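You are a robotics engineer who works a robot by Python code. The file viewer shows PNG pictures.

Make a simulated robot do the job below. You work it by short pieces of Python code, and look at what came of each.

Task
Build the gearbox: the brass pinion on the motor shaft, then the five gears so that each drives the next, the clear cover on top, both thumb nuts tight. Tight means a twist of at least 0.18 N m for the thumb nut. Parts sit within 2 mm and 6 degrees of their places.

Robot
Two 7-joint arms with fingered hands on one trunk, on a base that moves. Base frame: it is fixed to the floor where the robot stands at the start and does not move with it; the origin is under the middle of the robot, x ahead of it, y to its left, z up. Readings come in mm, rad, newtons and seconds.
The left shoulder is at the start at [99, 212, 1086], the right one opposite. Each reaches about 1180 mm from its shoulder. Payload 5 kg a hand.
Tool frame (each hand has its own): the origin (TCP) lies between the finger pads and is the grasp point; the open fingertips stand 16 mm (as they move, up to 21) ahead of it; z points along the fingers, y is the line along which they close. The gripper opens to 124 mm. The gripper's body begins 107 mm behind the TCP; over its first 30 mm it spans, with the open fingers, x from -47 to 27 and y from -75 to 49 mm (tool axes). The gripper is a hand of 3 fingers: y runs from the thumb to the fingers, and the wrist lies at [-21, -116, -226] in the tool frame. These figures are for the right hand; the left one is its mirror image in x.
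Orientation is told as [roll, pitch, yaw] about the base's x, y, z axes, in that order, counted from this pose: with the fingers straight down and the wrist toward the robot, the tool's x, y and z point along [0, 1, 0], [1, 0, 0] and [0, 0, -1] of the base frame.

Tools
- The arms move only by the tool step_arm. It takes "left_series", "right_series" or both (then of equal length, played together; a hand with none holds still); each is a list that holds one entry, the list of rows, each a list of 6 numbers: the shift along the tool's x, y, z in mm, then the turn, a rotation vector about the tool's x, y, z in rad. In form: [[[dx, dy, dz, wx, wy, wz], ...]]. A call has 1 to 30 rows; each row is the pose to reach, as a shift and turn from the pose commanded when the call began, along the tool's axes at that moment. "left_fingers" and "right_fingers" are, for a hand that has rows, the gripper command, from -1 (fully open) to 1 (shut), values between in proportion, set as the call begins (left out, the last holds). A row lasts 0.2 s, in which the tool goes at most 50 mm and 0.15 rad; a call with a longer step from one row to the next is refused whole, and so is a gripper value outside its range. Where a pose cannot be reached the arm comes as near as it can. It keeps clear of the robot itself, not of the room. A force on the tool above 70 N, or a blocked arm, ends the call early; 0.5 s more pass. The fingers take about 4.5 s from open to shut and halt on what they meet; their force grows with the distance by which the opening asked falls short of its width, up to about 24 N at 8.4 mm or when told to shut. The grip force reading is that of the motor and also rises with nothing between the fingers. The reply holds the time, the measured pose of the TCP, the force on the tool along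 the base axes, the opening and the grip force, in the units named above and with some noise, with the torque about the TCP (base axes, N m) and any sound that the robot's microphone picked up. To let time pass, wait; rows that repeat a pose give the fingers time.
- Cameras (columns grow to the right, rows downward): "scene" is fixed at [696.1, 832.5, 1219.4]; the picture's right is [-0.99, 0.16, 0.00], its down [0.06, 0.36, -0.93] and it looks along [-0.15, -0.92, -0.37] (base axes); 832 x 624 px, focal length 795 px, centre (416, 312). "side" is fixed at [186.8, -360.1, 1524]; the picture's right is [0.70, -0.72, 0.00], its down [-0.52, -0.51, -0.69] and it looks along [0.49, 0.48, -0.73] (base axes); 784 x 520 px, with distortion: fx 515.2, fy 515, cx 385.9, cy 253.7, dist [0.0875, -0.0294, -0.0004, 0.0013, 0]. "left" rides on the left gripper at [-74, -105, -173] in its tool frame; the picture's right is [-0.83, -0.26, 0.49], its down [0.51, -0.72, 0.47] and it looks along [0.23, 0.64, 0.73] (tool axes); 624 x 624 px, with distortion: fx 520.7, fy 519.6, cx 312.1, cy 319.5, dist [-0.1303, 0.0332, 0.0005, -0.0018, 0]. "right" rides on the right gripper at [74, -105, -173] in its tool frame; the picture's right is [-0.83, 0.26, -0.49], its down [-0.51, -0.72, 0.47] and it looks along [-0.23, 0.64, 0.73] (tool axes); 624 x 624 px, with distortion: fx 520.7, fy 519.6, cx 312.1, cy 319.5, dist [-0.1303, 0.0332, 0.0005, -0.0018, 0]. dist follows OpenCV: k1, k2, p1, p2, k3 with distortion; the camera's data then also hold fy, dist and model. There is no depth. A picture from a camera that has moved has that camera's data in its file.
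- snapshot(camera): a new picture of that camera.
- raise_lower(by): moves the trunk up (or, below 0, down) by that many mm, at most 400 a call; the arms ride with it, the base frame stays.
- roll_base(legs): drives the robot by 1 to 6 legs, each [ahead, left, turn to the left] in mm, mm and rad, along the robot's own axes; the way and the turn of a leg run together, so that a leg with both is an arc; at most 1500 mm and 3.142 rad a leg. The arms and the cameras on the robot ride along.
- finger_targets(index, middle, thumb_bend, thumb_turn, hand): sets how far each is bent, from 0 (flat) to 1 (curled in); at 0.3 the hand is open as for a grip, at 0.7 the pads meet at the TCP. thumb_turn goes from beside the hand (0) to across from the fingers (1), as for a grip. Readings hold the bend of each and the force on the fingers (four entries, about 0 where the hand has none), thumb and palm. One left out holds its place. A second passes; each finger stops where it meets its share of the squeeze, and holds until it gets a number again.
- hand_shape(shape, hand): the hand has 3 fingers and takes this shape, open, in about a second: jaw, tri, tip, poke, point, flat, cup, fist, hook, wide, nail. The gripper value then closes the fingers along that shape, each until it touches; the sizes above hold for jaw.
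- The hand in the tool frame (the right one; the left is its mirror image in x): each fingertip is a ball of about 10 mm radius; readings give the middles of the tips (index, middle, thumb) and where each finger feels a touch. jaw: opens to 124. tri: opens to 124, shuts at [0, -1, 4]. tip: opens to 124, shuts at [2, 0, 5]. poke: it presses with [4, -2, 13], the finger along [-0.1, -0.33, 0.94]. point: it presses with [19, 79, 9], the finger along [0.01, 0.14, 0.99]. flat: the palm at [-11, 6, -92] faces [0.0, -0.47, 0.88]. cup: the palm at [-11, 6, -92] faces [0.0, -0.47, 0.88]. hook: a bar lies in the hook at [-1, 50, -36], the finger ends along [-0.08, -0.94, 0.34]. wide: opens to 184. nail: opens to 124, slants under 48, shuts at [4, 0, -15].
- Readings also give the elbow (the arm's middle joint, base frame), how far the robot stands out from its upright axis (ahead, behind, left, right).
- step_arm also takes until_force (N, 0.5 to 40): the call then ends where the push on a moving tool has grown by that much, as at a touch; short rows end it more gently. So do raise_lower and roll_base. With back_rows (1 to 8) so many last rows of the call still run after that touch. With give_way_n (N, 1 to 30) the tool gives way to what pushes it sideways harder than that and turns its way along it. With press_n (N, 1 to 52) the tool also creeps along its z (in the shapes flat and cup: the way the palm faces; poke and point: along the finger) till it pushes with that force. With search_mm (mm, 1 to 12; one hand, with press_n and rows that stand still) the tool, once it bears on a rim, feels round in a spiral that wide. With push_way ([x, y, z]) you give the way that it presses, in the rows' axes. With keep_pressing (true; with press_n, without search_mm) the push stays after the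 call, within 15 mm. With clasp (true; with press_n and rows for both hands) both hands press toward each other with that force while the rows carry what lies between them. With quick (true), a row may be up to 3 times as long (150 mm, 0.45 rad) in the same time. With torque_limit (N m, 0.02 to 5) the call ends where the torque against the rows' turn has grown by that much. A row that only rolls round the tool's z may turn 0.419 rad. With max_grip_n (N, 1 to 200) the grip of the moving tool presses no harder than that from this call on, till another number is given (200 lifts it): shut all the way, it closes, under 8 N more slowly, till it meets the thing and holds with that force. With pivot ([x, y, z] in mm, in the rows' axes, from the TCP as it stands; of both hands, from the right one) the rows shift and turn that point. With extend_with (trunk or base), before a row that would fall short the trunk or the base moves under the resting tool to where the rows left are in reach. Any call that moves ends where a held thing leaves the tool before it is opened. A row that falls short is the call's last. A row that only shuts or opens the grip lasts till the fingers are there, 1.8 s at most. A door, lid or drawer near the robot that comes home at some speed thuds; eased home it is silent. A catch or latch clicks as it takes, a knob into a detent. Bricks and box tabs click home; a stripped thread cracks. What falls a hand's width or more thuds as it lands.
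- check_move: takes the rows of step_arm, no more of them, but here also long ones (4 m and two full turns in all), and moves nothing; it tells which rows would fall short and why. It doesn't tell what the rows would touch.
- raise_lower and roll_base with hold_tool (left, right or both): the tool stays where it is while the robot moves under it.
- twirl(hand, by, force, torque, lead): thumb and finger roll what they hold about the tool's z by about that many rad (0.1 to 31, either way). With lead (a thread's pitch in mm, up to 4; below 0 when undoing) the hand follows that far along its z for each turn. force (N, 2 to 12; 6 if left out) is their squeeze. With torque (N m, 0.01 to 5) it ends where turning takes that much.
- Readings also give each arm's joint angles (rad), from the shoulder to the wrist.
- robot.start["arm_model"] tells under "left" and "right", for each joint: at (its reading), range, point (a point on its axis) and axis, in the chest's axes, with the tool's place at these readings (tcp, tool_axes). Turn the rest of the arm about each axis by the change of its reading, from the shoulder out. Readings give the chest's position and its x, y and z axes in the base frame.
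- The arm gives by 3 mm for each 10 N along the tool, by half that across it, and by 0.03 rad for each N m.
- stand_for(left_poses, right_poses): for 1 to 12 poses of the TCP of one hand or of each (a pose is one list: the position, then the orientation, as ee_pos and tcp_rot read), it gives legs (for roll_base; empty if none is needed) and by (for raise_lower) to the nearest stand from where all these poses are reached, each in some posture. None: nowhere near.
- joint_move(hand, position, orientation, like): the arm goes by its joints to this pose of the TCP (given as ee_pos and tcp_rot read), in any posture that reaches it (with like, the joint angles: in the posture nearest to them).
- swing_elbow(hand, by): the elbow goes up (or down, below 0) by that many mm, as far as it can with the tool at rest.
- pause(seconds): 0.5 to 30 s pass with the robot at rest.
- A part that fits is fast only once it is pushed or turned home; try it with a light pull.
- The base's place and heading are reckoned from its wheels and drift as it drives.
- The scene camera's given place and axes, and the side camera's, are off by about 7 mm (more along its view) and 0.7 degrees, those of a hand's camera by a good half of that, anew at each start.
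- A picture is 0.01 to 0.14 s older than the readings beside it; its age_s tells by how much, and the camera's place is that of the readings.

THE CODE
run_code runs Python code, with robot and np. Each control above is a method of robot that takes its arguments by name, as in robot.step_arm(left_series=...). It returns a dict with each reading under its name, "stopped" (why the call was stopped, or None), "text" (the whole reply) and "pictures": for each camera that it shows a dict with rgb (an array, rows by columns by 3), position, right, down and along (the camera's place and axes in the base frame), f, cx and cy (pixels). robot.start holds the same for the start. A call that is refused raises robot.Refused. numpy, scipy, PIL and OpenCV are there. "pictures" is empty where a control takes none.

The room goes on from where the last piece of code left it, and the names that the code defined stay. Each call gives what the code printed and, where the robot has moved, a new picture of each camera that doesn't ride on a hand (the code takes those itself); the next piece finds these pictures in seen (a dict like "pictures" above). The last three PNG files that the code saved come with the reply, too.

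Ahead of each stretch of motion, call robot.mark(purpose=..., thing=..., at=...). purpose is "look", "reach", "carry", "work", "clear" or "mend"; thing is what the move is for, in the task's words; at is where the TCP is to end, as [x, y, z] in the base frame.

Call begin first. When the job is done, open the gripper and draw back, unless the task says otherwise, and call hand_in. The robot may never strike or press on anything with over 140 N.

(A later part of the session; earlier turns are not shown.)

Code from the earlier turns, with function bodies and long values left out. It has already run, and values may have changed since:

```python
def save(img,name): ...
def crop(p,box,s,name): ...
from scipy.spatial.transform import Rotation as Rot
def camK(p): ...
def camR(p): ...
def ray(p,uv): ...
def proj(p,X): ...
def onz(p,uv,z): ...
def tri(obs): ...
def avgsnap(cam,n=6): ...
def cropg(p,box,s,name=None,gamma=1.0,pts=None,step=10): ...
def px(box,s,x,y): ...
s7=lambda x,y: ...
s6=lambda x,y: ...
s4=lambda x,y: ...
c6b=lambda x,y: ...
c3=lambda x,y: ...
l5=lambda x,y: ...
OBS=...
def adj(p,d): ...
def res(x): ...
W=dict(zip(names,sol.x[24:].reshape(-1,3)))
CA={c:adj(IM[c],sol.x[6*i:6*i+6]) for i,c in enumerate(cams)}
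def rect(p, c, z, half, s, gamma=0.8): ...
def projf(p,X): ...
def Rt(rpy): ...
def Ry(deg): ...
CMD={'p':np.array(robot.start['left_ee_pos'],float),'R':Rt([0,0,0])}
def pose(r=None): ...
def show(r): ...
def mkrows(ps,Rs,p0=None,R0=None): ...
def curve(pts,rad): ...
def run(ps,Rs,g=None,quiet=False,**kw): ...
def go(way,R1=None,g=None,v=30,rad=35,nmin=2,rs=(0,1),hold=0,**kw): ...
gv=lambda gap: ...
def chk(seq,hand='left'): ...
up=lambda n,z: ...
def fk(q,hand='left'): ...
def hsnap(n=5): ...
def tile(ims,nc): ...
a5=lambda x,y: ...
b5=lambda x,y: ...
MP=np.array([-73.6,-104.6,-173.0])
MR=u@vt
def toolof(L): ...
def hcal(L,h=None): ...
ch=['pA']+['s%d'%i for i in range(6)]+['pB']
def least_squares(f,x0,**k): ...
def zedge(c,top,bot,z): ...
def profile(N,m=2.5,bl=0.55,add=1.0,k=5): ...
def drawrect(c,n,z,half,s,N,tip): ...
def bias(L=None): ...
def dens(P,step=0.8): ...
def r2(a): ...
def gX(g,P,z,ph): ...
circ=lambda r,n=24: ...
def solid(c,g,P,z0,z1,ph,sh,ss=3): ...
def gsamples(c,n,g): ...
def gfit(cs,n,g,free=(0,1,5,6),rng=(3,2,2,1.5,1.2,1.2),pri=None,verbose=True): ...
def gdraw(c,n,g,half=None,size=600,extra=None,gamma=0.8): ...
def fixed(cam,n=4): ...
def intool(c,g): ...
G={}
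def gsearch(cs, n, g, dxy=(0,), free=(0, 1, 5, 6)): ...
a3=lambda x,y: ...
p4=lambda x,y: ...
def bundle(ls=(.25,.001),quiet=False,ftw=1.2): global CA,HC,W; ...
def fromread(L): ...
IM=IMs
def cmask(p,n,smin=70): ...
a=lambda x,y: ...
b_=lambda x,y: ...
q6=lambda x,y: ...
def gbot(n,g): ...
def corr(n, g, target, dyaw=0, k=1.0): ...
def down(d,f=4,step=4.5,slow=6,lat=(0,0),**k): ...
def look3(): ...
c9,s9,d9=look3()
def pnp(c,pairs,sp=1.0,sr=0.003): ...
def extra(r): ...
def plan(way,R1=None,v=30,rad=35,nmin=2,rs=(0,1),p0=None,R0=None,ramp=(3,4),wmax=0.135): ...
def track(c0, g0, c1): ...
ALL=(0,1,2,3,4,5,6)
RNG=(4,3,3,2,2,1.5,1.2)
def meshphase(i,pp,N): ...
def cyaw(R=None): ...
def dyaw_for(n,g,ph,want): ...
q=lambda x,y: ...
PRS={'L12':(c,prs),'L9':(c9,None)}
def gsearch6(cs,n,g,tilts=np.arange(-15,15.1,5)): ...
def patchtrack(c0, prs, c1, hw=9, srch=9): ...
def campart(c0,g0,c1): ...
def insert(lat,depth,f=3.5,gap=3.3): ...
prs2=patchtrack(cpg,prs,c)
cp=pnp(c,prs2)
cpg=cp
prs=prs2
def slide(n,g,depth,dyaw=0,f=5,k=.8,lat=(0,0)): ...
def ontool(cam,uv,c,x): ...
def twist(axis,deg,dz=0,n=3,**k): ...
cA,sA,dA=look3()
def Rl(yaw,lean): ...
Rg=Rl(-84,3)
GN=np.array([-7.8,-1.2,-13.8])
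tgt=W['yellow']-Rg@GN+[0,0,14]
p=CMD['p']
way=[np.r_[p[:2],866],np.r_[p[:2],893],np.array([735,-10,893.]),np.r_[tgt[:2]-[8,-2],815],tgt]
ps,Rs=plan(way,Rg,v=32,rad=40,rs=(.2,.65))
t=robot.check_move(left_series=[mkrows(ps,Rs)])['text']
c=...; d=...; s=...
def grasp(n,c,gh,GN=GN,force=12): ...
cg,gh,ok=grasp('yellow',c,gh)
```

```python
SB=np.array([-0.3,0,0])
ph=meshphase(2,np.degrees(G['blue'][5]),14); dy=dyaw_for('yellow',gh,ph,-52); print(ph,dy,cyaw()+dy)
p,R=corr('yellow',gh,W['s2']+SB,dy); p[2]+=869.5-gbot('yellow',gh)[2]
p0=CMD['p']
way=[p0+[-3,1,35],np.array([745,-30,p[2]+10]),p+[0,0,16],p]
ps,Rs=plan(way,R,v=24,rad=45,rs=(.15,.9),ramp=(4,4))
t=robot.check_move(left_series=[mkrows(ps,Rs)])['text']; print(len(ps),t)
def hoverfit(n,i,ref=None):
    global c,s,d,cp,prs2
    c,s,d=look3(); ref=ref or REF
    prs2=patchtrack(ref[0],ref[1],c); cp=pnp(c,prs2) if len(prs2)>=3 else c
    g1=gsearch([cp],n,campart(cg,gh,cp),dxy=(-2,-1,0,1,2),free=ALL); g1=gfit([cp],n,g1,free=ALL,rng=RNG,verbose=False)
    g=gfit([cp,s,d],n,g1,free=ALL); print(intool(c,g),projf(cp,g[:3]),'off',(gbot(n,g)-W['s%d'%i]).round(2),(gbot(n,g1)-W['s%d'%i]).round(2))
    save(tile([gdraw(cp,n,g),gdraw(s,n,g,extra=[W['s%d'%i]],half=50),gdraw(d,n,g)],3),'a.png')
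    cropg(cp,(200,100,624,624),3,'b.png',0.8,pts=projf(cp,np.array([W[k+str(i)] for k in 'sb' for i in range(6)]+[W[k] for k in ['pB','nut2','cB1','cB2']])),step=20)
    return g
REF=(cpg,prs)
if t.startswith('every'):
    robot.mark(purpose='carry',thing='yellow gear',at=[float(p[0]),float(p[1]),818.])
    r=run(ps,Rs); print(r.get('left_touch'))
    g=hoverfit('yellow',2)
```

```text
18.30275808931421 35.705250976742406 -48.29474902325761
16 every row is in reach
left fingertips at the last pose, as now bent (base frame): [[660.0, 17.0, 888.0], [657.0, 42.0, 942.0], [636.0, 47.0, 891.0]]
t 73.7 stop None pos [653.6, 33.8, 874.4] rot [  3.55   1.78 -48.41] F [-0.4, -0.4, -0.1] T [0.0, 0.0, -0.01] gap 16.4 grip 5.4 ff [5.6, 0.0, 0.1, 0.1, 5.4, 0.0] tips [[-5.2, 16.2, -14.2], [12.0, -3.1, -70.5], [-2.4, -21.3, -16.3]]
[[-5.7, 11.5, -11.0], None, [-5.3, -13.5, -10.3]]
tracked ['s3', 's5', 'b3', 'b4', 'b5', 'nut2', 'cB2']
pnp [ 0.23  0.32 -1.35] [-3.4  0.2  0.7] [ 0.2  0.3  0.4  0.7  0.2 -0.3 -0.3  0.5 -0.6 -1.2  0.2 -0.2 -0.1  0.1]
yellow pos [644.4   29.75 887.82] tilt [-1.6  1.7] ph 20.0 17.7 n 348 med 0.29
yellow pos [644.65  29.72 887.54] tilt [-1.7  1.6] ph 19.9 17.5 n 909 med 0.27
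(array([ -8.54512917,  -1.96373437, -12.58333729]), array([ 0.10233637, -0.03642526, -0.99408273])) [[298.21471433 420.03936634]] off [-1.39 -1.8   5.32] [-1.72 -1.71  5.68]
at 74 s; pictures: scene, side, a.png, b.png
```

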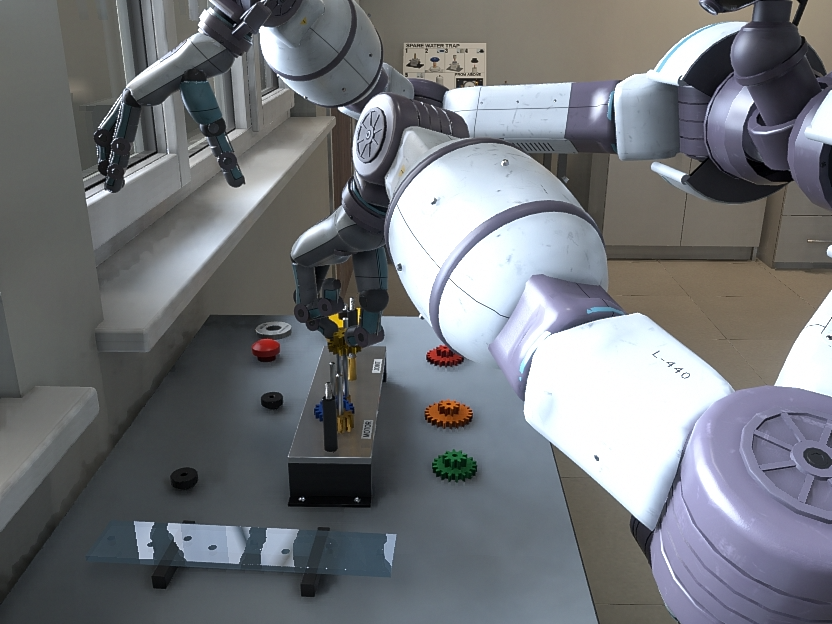

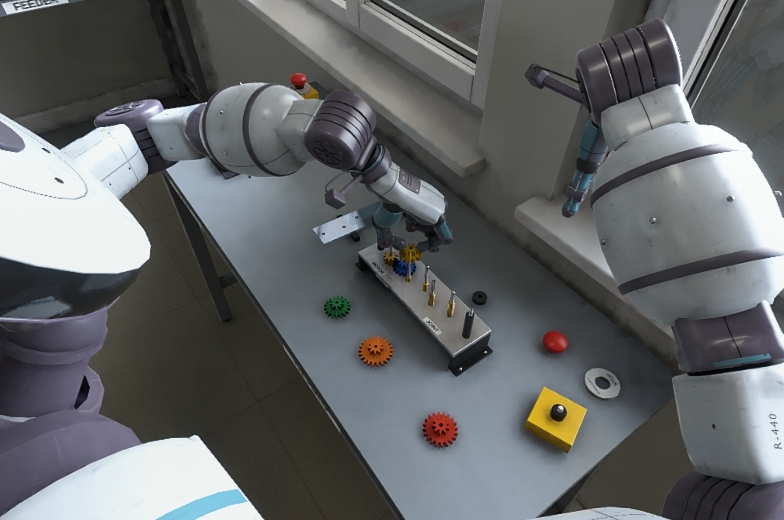

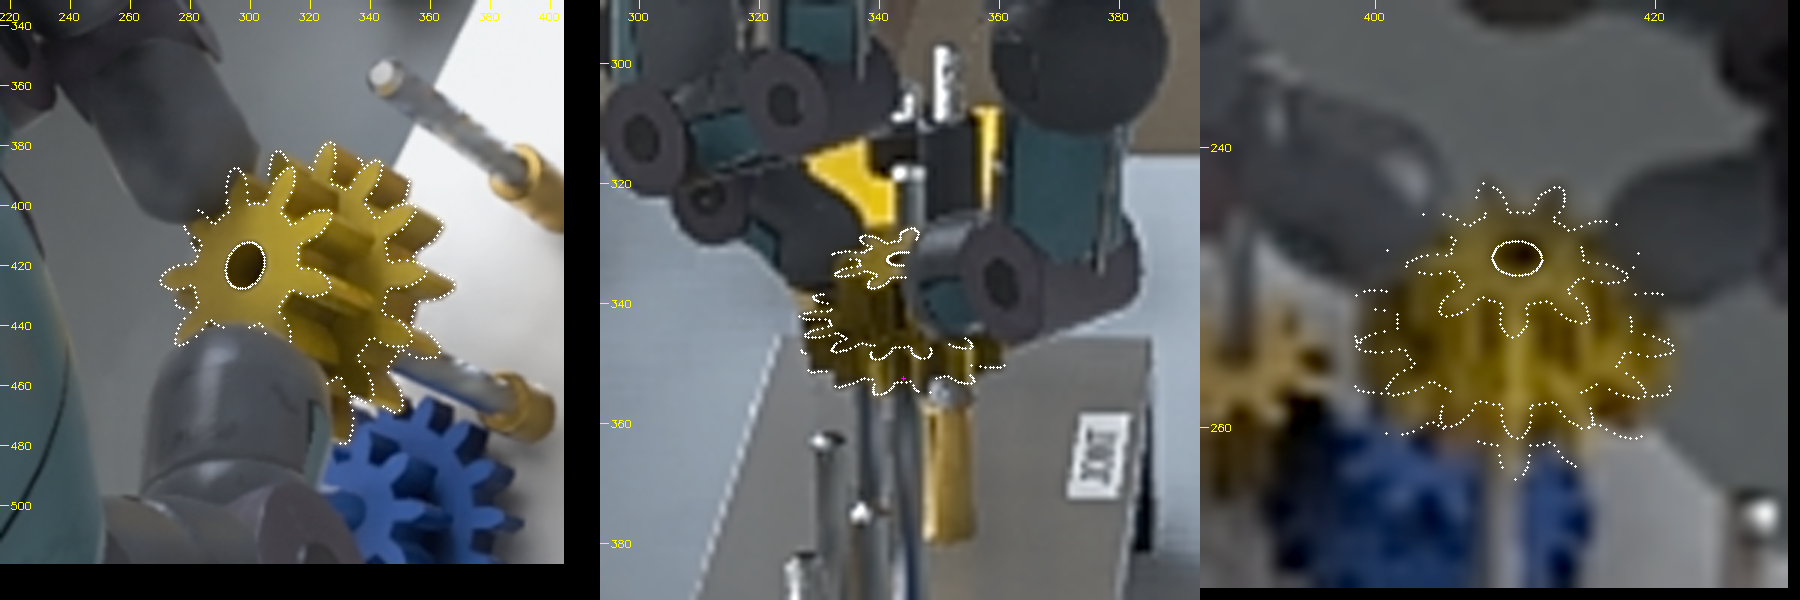

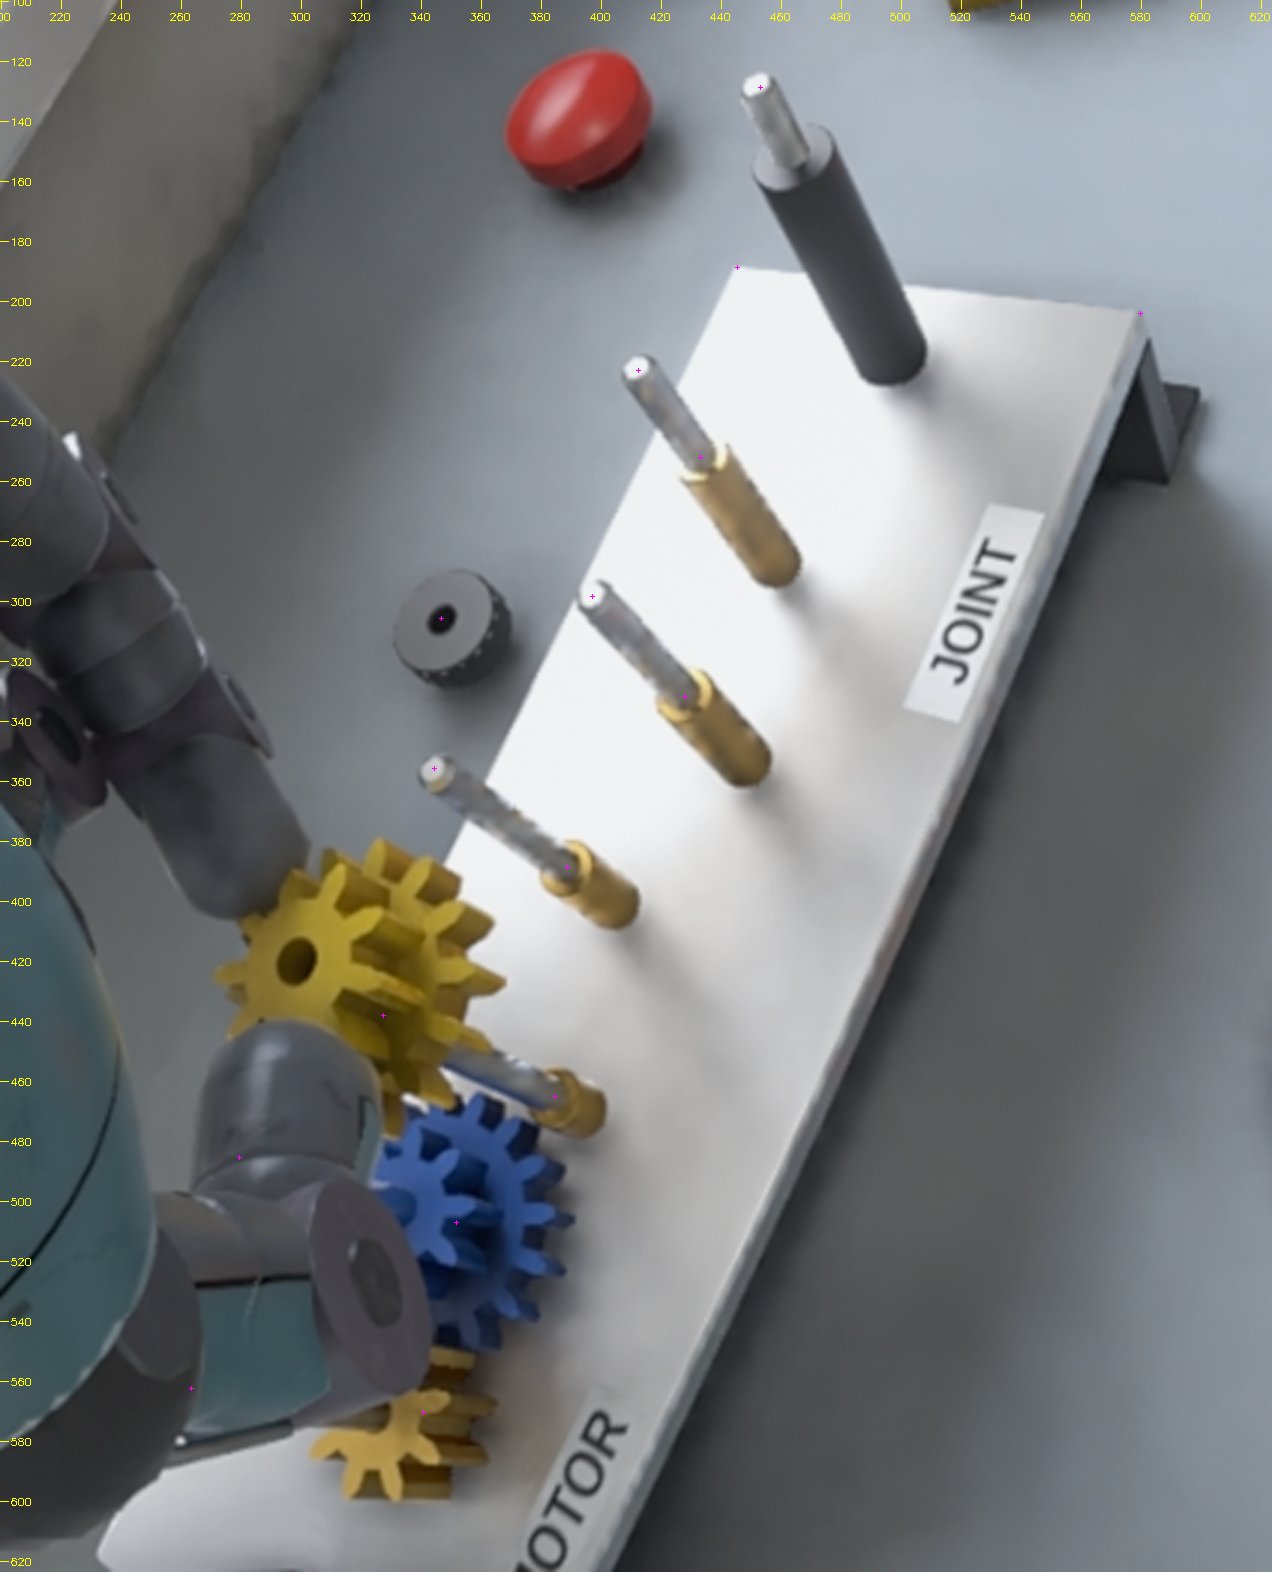

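```python
q=lambda x,y:px((200,100),3,x,y)
prs=[('s3',q(434,770)),('s4',q(593,595)),('s5',q(637,367)),('pB',q(757,84)),('b2',q(556,1098)),('b3',q(566,869)),('b4',q(684,695)),('b5',q(704,464)),('nut2',q(441,619)),('cB2',q(737,266)),('cB1',q(1137,311))]
IM['L13']=c; 
def raw(c):
    q=dict(c); q['position']=c['t']+c['Rt']@MP; q['right'],q['down'],q['along']=MR@c['Rt'].T; return q
IM['L13']=raw(c); IM['L12']=raw(PRS['L12'][0]); IM['L9']=raw(c9)
for n,uv in prs: OBS[n]['L13']=uv
for n,uv in PRS['L12'][1]: OBS[n]['L12']=uv
q4=lambda x,y:px((240,240),4,x,y)
for n,uv in [('s1',q4(201,482)),('s2',q4(501,493)),('s3',q4(901,207)),('s4',q4(1398,168)),('b1',q4(524,702)),('b2',q4(749,701)),('b3',q4(1047,445)),('b4',q4(1445,397)),('nut1',q4(141,52))]: OBS[n]['L9']=uv
Wold={k:v.copy() for k,v in W.items()}
bundle((.7,.002))
for n in W:
    if n[0] in 'sbpn': print(n,W[n].round(2),(W[n]-Wold[n]).round(2))
print([round(float(np.linalg.norm((W[a]-W[b])[:2])),2) for a,b in zip(ch,ch[1:])])
cp=CA['L13']; c=hcal(IM['L13']); KK=['position','right','down','along']; s.update({k:CA['C0'][k] for k in KK}); d.update({k:CA['S0'][k] for k in KK})
g1=gfit([cp],'yellow',g,free=ALL,rng=RNG); g=gfit([cp,s,d],'yellow',g1,free=ALL); print((gbot('yellow',g)-W['s2']).round(2),(gbot('yellow',g1)-W['s2']).round(2))
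G['blue']=gsearch([cp],'blue',np.r_[W['s1'][:2],819.5,0,0,0,0],free=(2,5,6)); G['brass']=gsearch([cp],'brass',np.r_[W['s0'][:2],817.5,0,0,0,0],free=(2,5))
print(meshphase(2,np.degrees(G['blue'][5]),14), 'post top', zedge(cp,q(757,84),q(793,158),W['pB'][2]))
```

```text
S0 rms 0.27 []
C0 rms 0.31 [('s0', [1.1, -0.3]), ('s1', [1.0, -0.2])]
L0 rms 0.14 []
R0 rms 0.02 []
L1 rms 0.38 [('b3', [-0.4, -1.1]), ('b5', [0.9, 1.3])]
L2 rms 0.3 []
L7 rms 0.33 [('b4', [0.9, -0.8])]
L13 rms 0.38 [('b5', [-0.4, -1.2])]
L12 rms 0.28 []
L9 rms 0.29 []
cost 110.3 HC [-3.2979e+00  3.0244e+00  2.6269e+00 -3.2000e-03  4.2000e-03  4.9000e-03] s0 [655.85  86.03 864.45] green [535.33 106.83 769.72]
{'S0': [-2.73, 1.15, -1.19, -7.7, 5.0, -1.8], 'C0': [-0.89, 2.35, 2.95, -7.0, 3.1, 0.3], 'L0': [-0.05, 0.21, 0.39, 0.2, -1.5, 0.6], 'R0': [1.97, -0.28, 0.28, -0.5, -3.4, -0.1], 'L1': [0.48, -0.11, 0.36, -0.5, -2.0, -1.1], 'L2': [-0.03, 0.29, 0.14, 1.9, -0.6, -0.7], 'L7': [-0.63, -0.2, 0.55, -0.2, 1.7, 1.5], 'L13': [0.1, 0.02, -0.53, -0.6, -0.4, -1.5], 'L12': [-0.21, -0.67, -1.32, -1.4, 0.9, 0.2], 'L9': [0.17, 0.61, 0.28, 0.1, 1.4, 1.2]}
pA [668.59 124.8  874.49] [0.09 0.17 0.35]
pB [ 624.64 -117.97  874.49] [ 0.24 -0.43  0.36]
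s0 [655.85  86.03 864.45] [0.04 0.1  0.2 ]
s1 [660.95  55.44 864.43] [-0.07  0.14  0.19]
s2 [645.61  31.2  864.43] [0.07 0.2  0.19]
s3 [650.56  -4.82 864.45] [0.12 0.1  0.2 ]
s4 [633.55 -34.08 864.46] [ 0.12 -0.11  0.2 ]
s5 [637.27 -72.62 864.47] [ 0.12 -0.23  0.22]
brass [555.69 205.54 767.27] [0.2  0.04 0.24]
blue [800.09  -2.07 769.72] [0.11 0.03 0.2 ]
nut1 [820.62  93.53 765.89] [ 0.14 -0.01  0.19]
nut2 [731.94 -71.04 765.89] [ 0.06 -0.02  0.19]
b0 [655.84  86.03 801.99] [0.04 0.1  0.24]
b1 [660.95  55.44 801.63] [-0.06  0.15  0.35]
b2 [645.62  31.2  810.19] [0.08 0.2  0.36]
b3 [650.57  -4.81 819.33] [0.13 0.12 0.15]
b4 [633.53 -34.04 828.29] [ 0.12 -0.1   0.07]
b5 [637.27 -72.6  837.18] [ 0.11 -0.2  -1.27]
[40.81, 31.01, 28.69, 36.36, 33.84, 38.73, 47.08]
yellow pos [644.57  29.6  888.33] tilt [-1.4  1.7] ph 19.8 17.6 n 343 med 0.3
yellow pos [644.97  29.57 887.79] tilt [-1.7  1.6] ph 20.0 17.4 n 896 med 0.27
[-1.14 -2.16  5.38] [-1.56 -2.04  5.92]
blue pos [660.95  55.44 821.  ] tilt [0. 0.] ph 37.7 18.0 n 290 med 0.24
brass pos [655.85  86.03 817.77] tilt [0. 0.] ph 6.6 0.0 n 115 med 0.26
19.05622189879501 post top (array([ 624.71876069, -118.07590957,  874.48715918]), np.float64(857.0307908398368))
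at 74 s; pictures: none, as the robot has not moved
```

```python
gh=g; cg=c; cpg=cp; REF=(cp,prs)
for z in [819,820,821,822]:
    h=G['blue'].copy(); h[2]=z; h=gfit([s],'blue',h,free=(0,2),rng=(1.5,1.2,1.2))
h2=gfit([cp],'blue',G['blue'],free=ALL); h=gfit([cp,s,d],'blue',G['blue'],free=ALL)
save(tile([gdraw(cp,'blue',h),gdraw(s,'blue',h),gdraw(d,'blue',h)],3),'a.png')
```

```text
blue pos [660.58  55.44 819.97] tilt [0. 0.] ph 37.7 18.0 n 102 med 0.24
blue pos [660.5   55.44 821.53] tilt [0. 0.] ph 37.7 18.0 n 132 med 0.34
blue pos [660.54  55.44 821.7 ] tilt [0. 0.] ph 37.7 18.0 n 125 med 0.3
blue pos [660.54  55.44 821.75] tilt [0. 0.] ph 37.7 18.0 n 121 med 0.32
blue pos [660.17  55.55 822.25] tilt [-0.4 -0.4] ph 38.2 18.0 n 304 med 0.23
blue pos [660.42  55.57 821.83] tilt [-0.2 -0.3] ph 38.2 18.2 n 663 med 0.23
at 74 s; pictures: a.png
```

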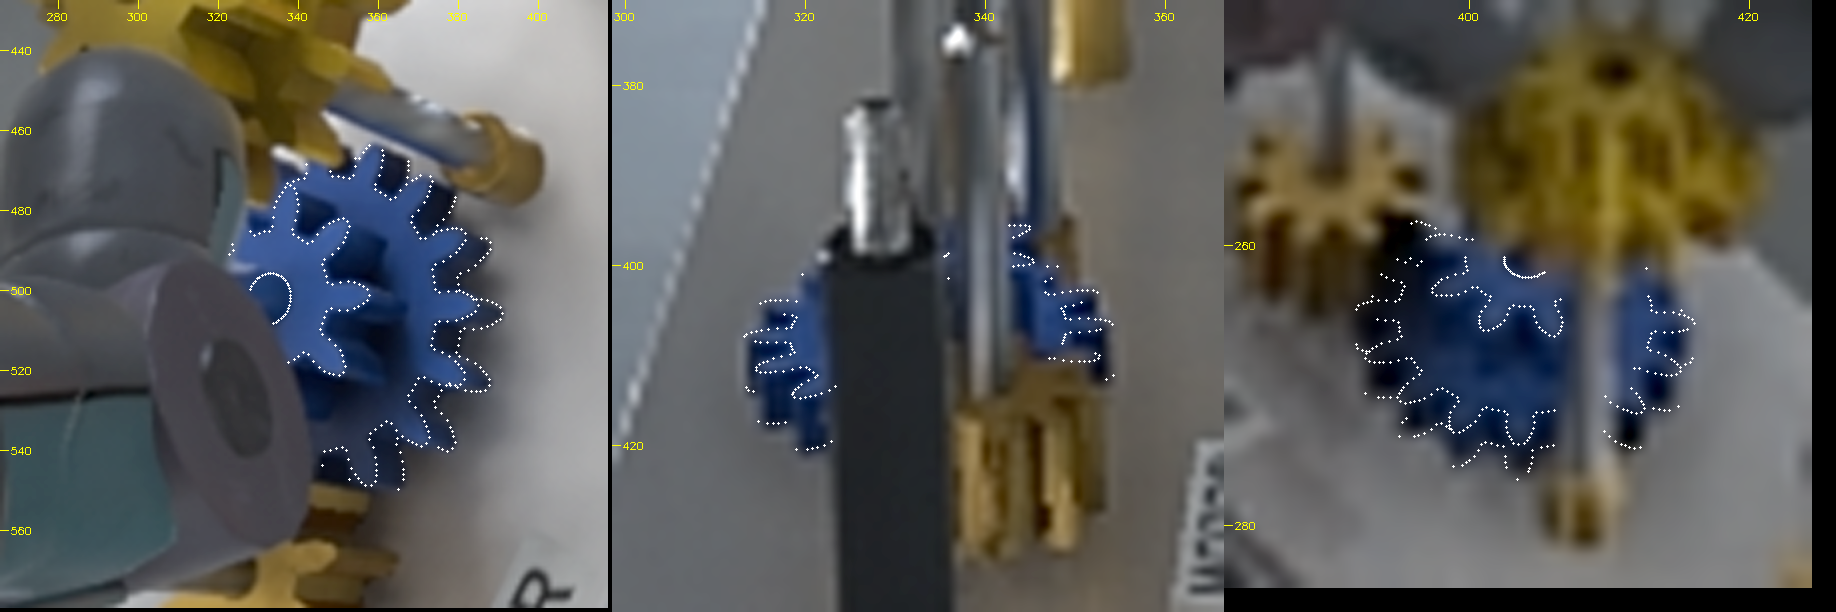

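```python
print('foot A',tri([(CA['L1'],b5(442,567)),(CA['C0'],q6(543,1334)),(CA['L7'],px((260,400),6,290,1142))]))
print('foot B',tri([(CA['L1'],a5(1347,408)),(CA['L13'],q(1168,484))]),tri([(CA['L1'],a5(1392,318)),(CA['L13'],q(1200,401)),(CA['S0'],s7(745,1202))]))
print([W[k].round(1) for k in ['cA1','cB1','k1']])
ims=[]
for n,cam in [('green','L2'),('orange','L2'),('green','C0'),('brass','C0')]:
    u,v=projf(CA[cam],W[n]-[0,0,18])[0].round().astype(int); h=60 if cam[0]=='L' else 30; ims.append(cropg(CA[cam],(u-h,v-h//2,u+h,v+h),420//h,None,0.6))
save(tile(ims,2),'a.png')
ims=[]
for cam in ['L2','L9']:
    u,v=projf(CA[cam],W['b1'])[0].round().astype(int)
    E=np.vstack([np.c_[circ(4.5,12)+W['s1'][:2],np.full(12,z)] for z in [W['cA1'][2],W['b1'][2]]])
    ims.append(cropg(CA[cam],(u-20,v-20,u+20,v+20),18,None,0.9,pts=projf(CA[cam],E)))
save(tile(ims,2),'b.png')
```

```text
foot A (array([632.91117704, 162.67188747, 752.46405472]), [0.35457067476264137, 0.1742508541991662, 0.32912855231853083])
foot B (array([ 581.76900447, -119.19385558,  751.0817108 ]), [0.2042099735809096, 0.2042099735807103]) (array([ 578.23558096, -139.27898292,  751.67573688]), [0.4382873384551907, 0.8590894792384884, 0.8078623623085909])
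[array([630.1, 147.6, 800.4]), array([ 581.3, -125.9,  800.4]), array([628. , 284.9, 771. ])]
at 74 s; pictures: a.png, b.png
```

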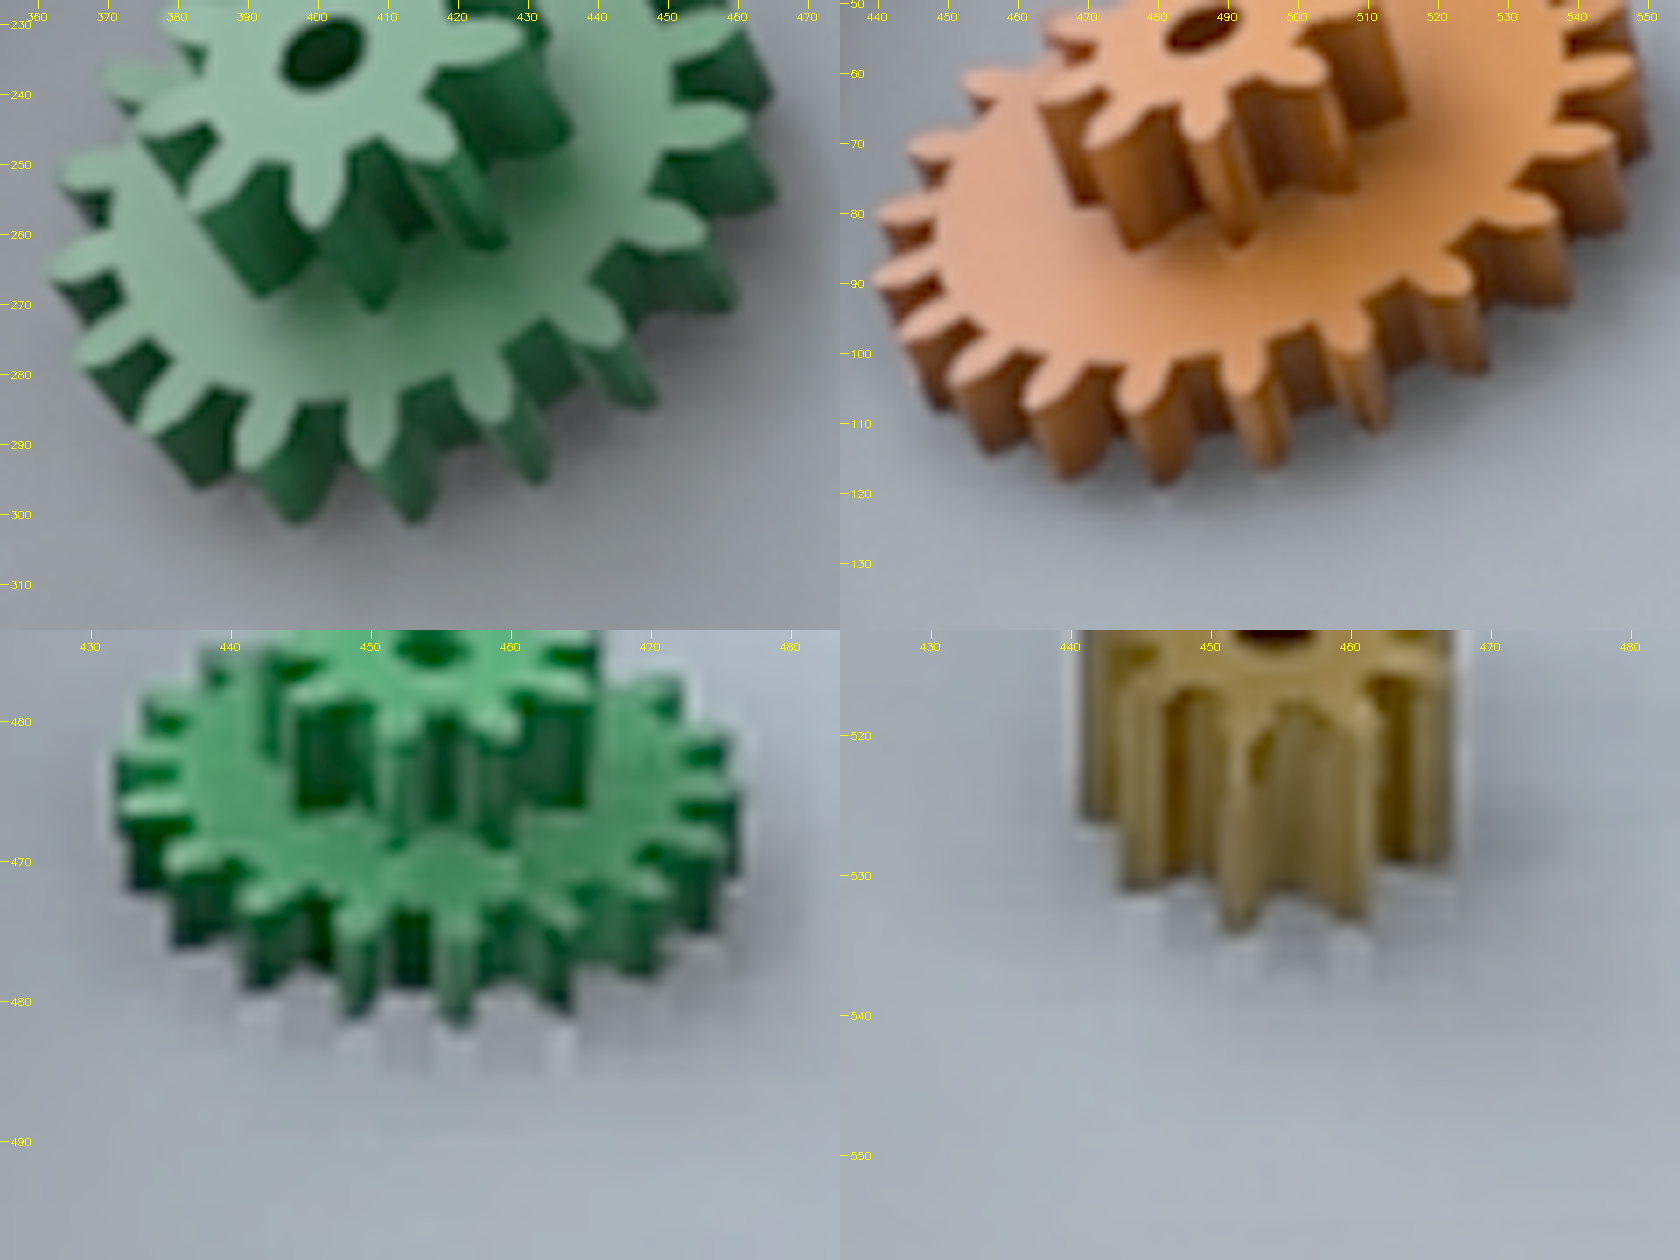

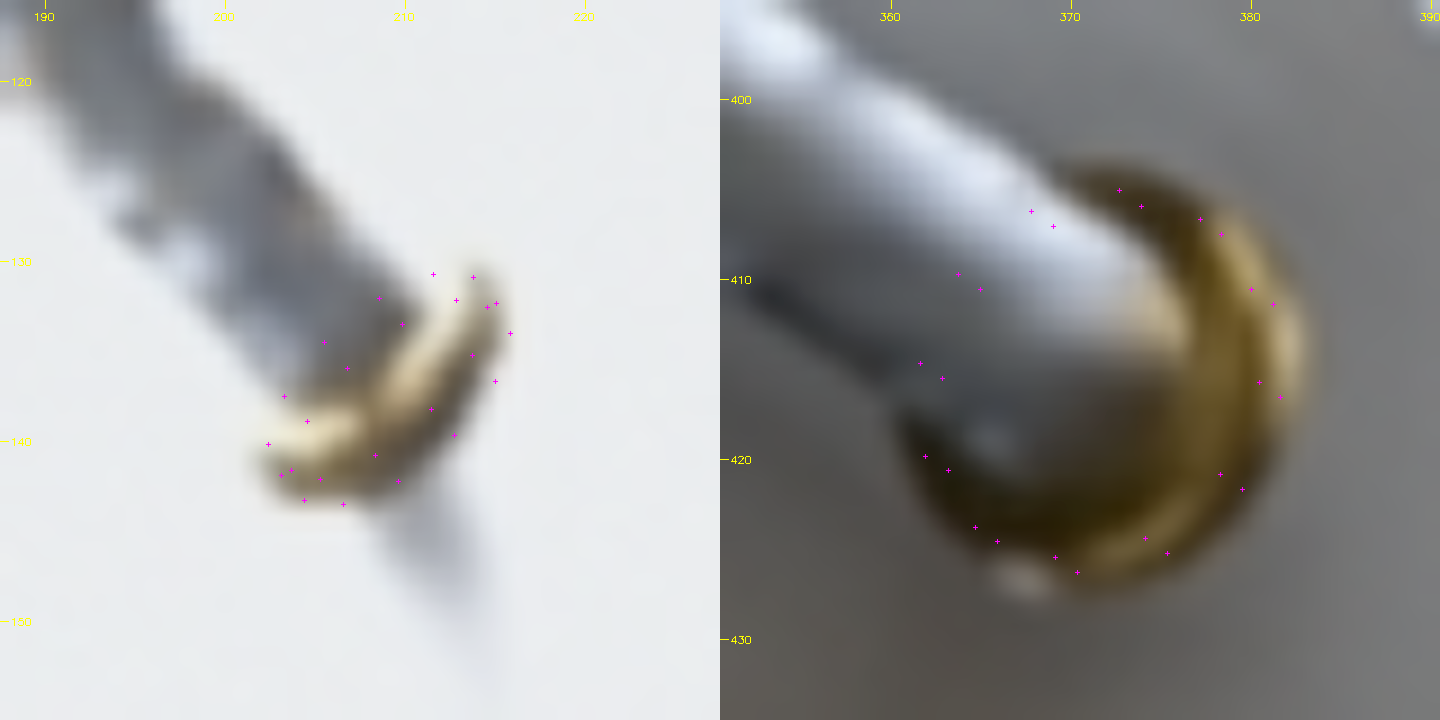

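```python
SB=np.array([-0.4,0,0])
p,R=corr('yellow',gh,W['s2']+SB,1.3)
r=go([p-[0,0,2.5]],R,v=3,nmin=3)
g=hoverfit('yellow',2)
e=(W['s2']+SB-gbot('yellow',g)); print(e)
```

```text
t 74.8 stop None pos [654.0, 37.2, 872.1] rot [  5.84   1.78 -46.93] F [0.3, 0.4, -0.3] T [-0.01, -0.01, 0.0] gap 16.4 grip 5.5 ff [5.7, 0.1, 0.0, 0.0, 5.5, 0.1] tips [[-5.2, 16.2, -14.2], [12.0, -3.1, -70.5], [-2.4, -21.3, -16.3]]
tracked ['s3', 's5', 'pB', 'b3', 'b4', 'b5', 'nut2', 'cB2', 'cB1']
pnp [-0.8   0.25  0.62] [-0.2  1.2 -1.1] [-0.3  0.2  0.1  0.5  0.1 -0.   0.3 -0.2  0.3  0.3 -0.5 -1.4  0.1 -0.1
 -0.4  0.3  0.4  0.3]
yellow pos [644.55  31.29 885.3 ] tilt [ 0.1 -0.1] ph 21.3 18.9 n 350 med 0.28
yellow pos [644.85  31.29 884.94] tilt [-0.3 -0.3] ph 21.3 18.6 n 891 med 0.31
(array([ -8.91612708,  -2.64885808, -13.80372429]), array([ 0.10167013, -0.03860301, -0.99406891])) [[298.27177774 420.11248133]] off [-0.68 -0.    2.51] [-1.17  0.14  3.03]
[ 2.77992654e-01  1.57220117e-03 -2.51216129e+00]
at 75 s; pictures: scene, side, a.png, b.png
```

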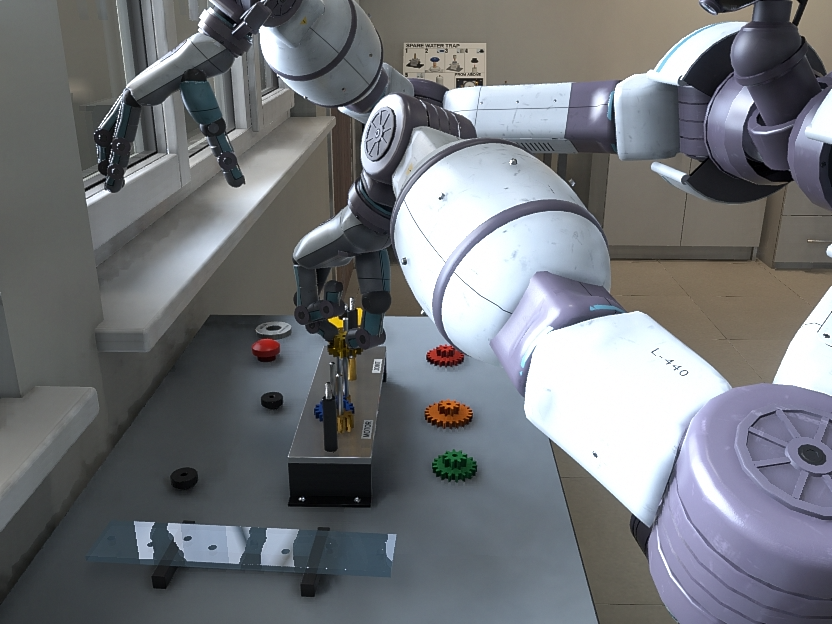

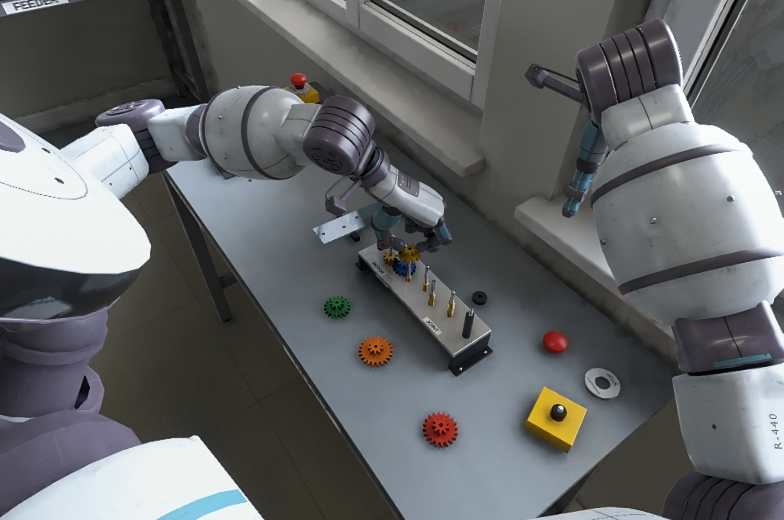

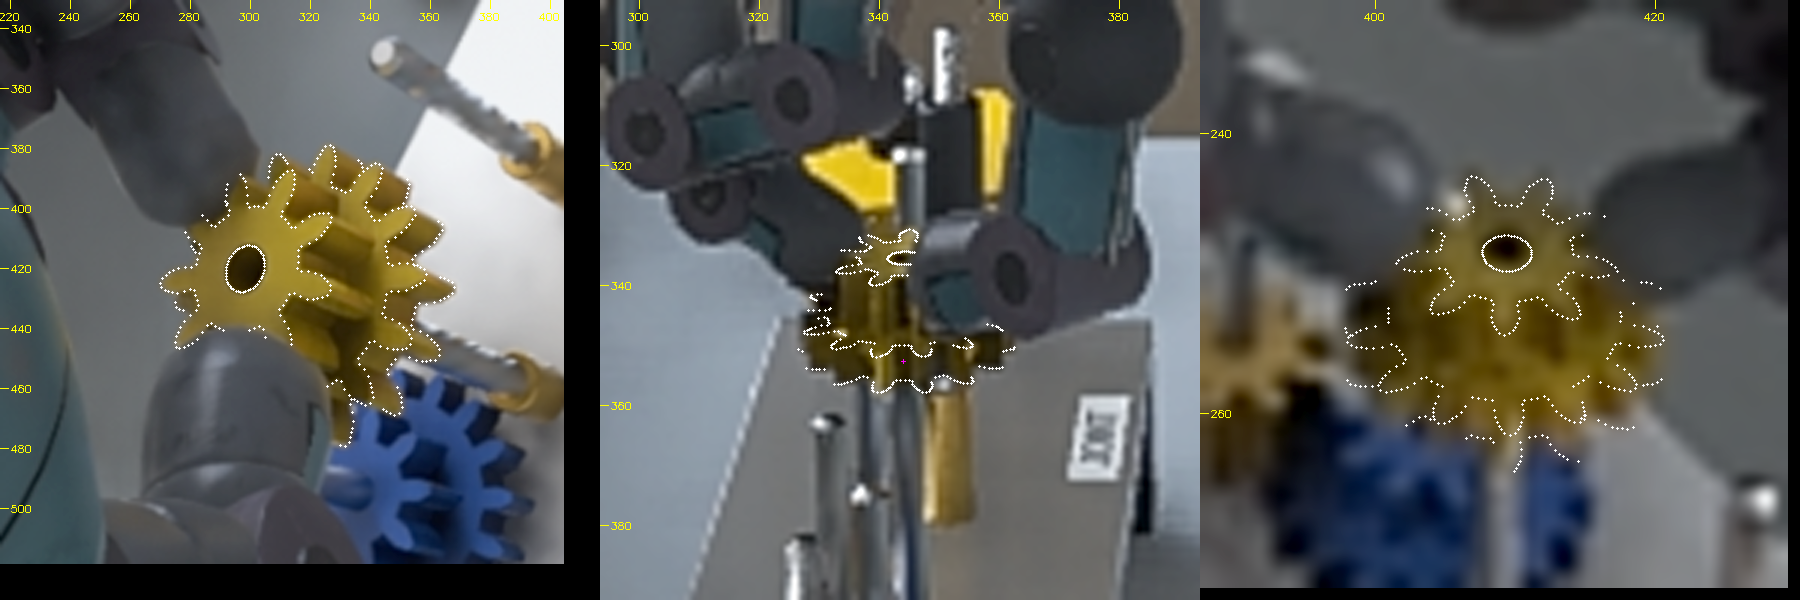

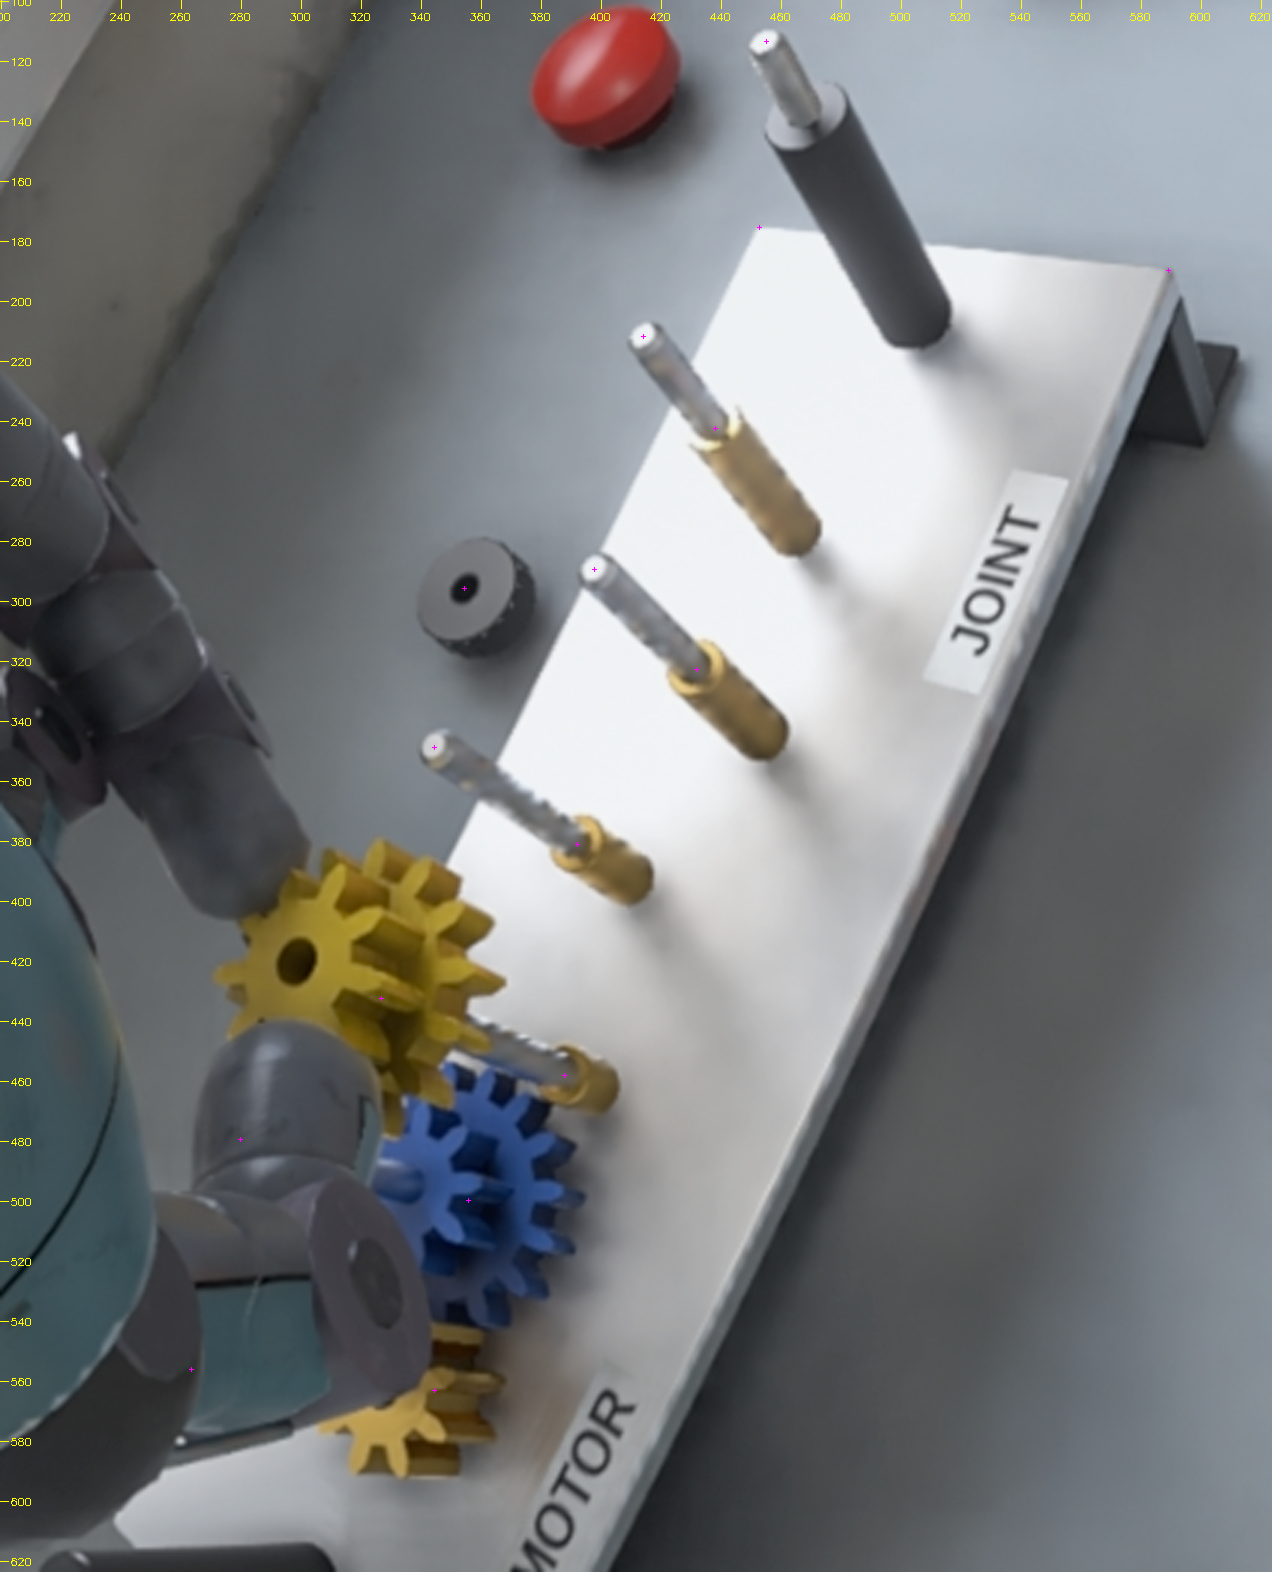

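```python
gh=g; cg=c; cpg=cp
r=insert((0.2,0.0),49.5,f=5,gap=2.5); print(r.get('left_touch'))
def afterfit(n,i):
    global c,s,d
    c,s,d=look3(); g=campart(cpg,gh,c); g[:2]=W['s%d'%i][:2]; g[3:5]=0
    g=gfit([c],n,g,free=ALL,rng=RNG); print(intool(c,g),projf(c,g[:3]),gbot(n,g)-W['b%d'%i])
    save(tile([gdraw(c,n,g,half=110),gdraw(s,n,g,half=75),gdraw(d,n,g,half=30)],3),'a.png'); return g
g=afterfit('yellow',2)
for n in ['s0','s1','s2','s3']: print(n,(c['Rt'].T@(W[n]-c['t'])).round(1))
```

```text
t 78.5 stop None pos [654.1, 35.7, 822.0] rot [  5.61   1.95 -46.81] F [0.0, -0.5, -0.2] T [0.0, 0.0, 0.01] gap 16.4 grip 4.9 ff [5.5, 0.0, 0.0, 0.1, 5.2, 0.0] tips [[-5.2, 16.2, -14.2], [12.0, -3.1, -70.5], [-2.4, -21.3, -16.3]]
[[-5.0, 9.6, -10.7], None, [-5.7, -13.6, -10.7]]
yellow pos [645.42  32.49 835.11] tilt [-1.4  0.1] ph 21.0 18.3 n 274 med 0.22
(array([ -8.31369632,  -1.79073742, -13.24444152]), array([ 0.11896784, -0.04830627, -0.99172232])) [[298.33042153 419.87382667]] [-0.23194704  0.85960321  6.93147964]
s0 [ 38.6 -34.6 -36.9]
s1 [ 21.5  -8.8 -39.5]
s2 [ -6.1  -1.7 -42.5]
s3 [-26.9  28.  -45.6]
at 79 s; pictures: scene, side, a.png
```

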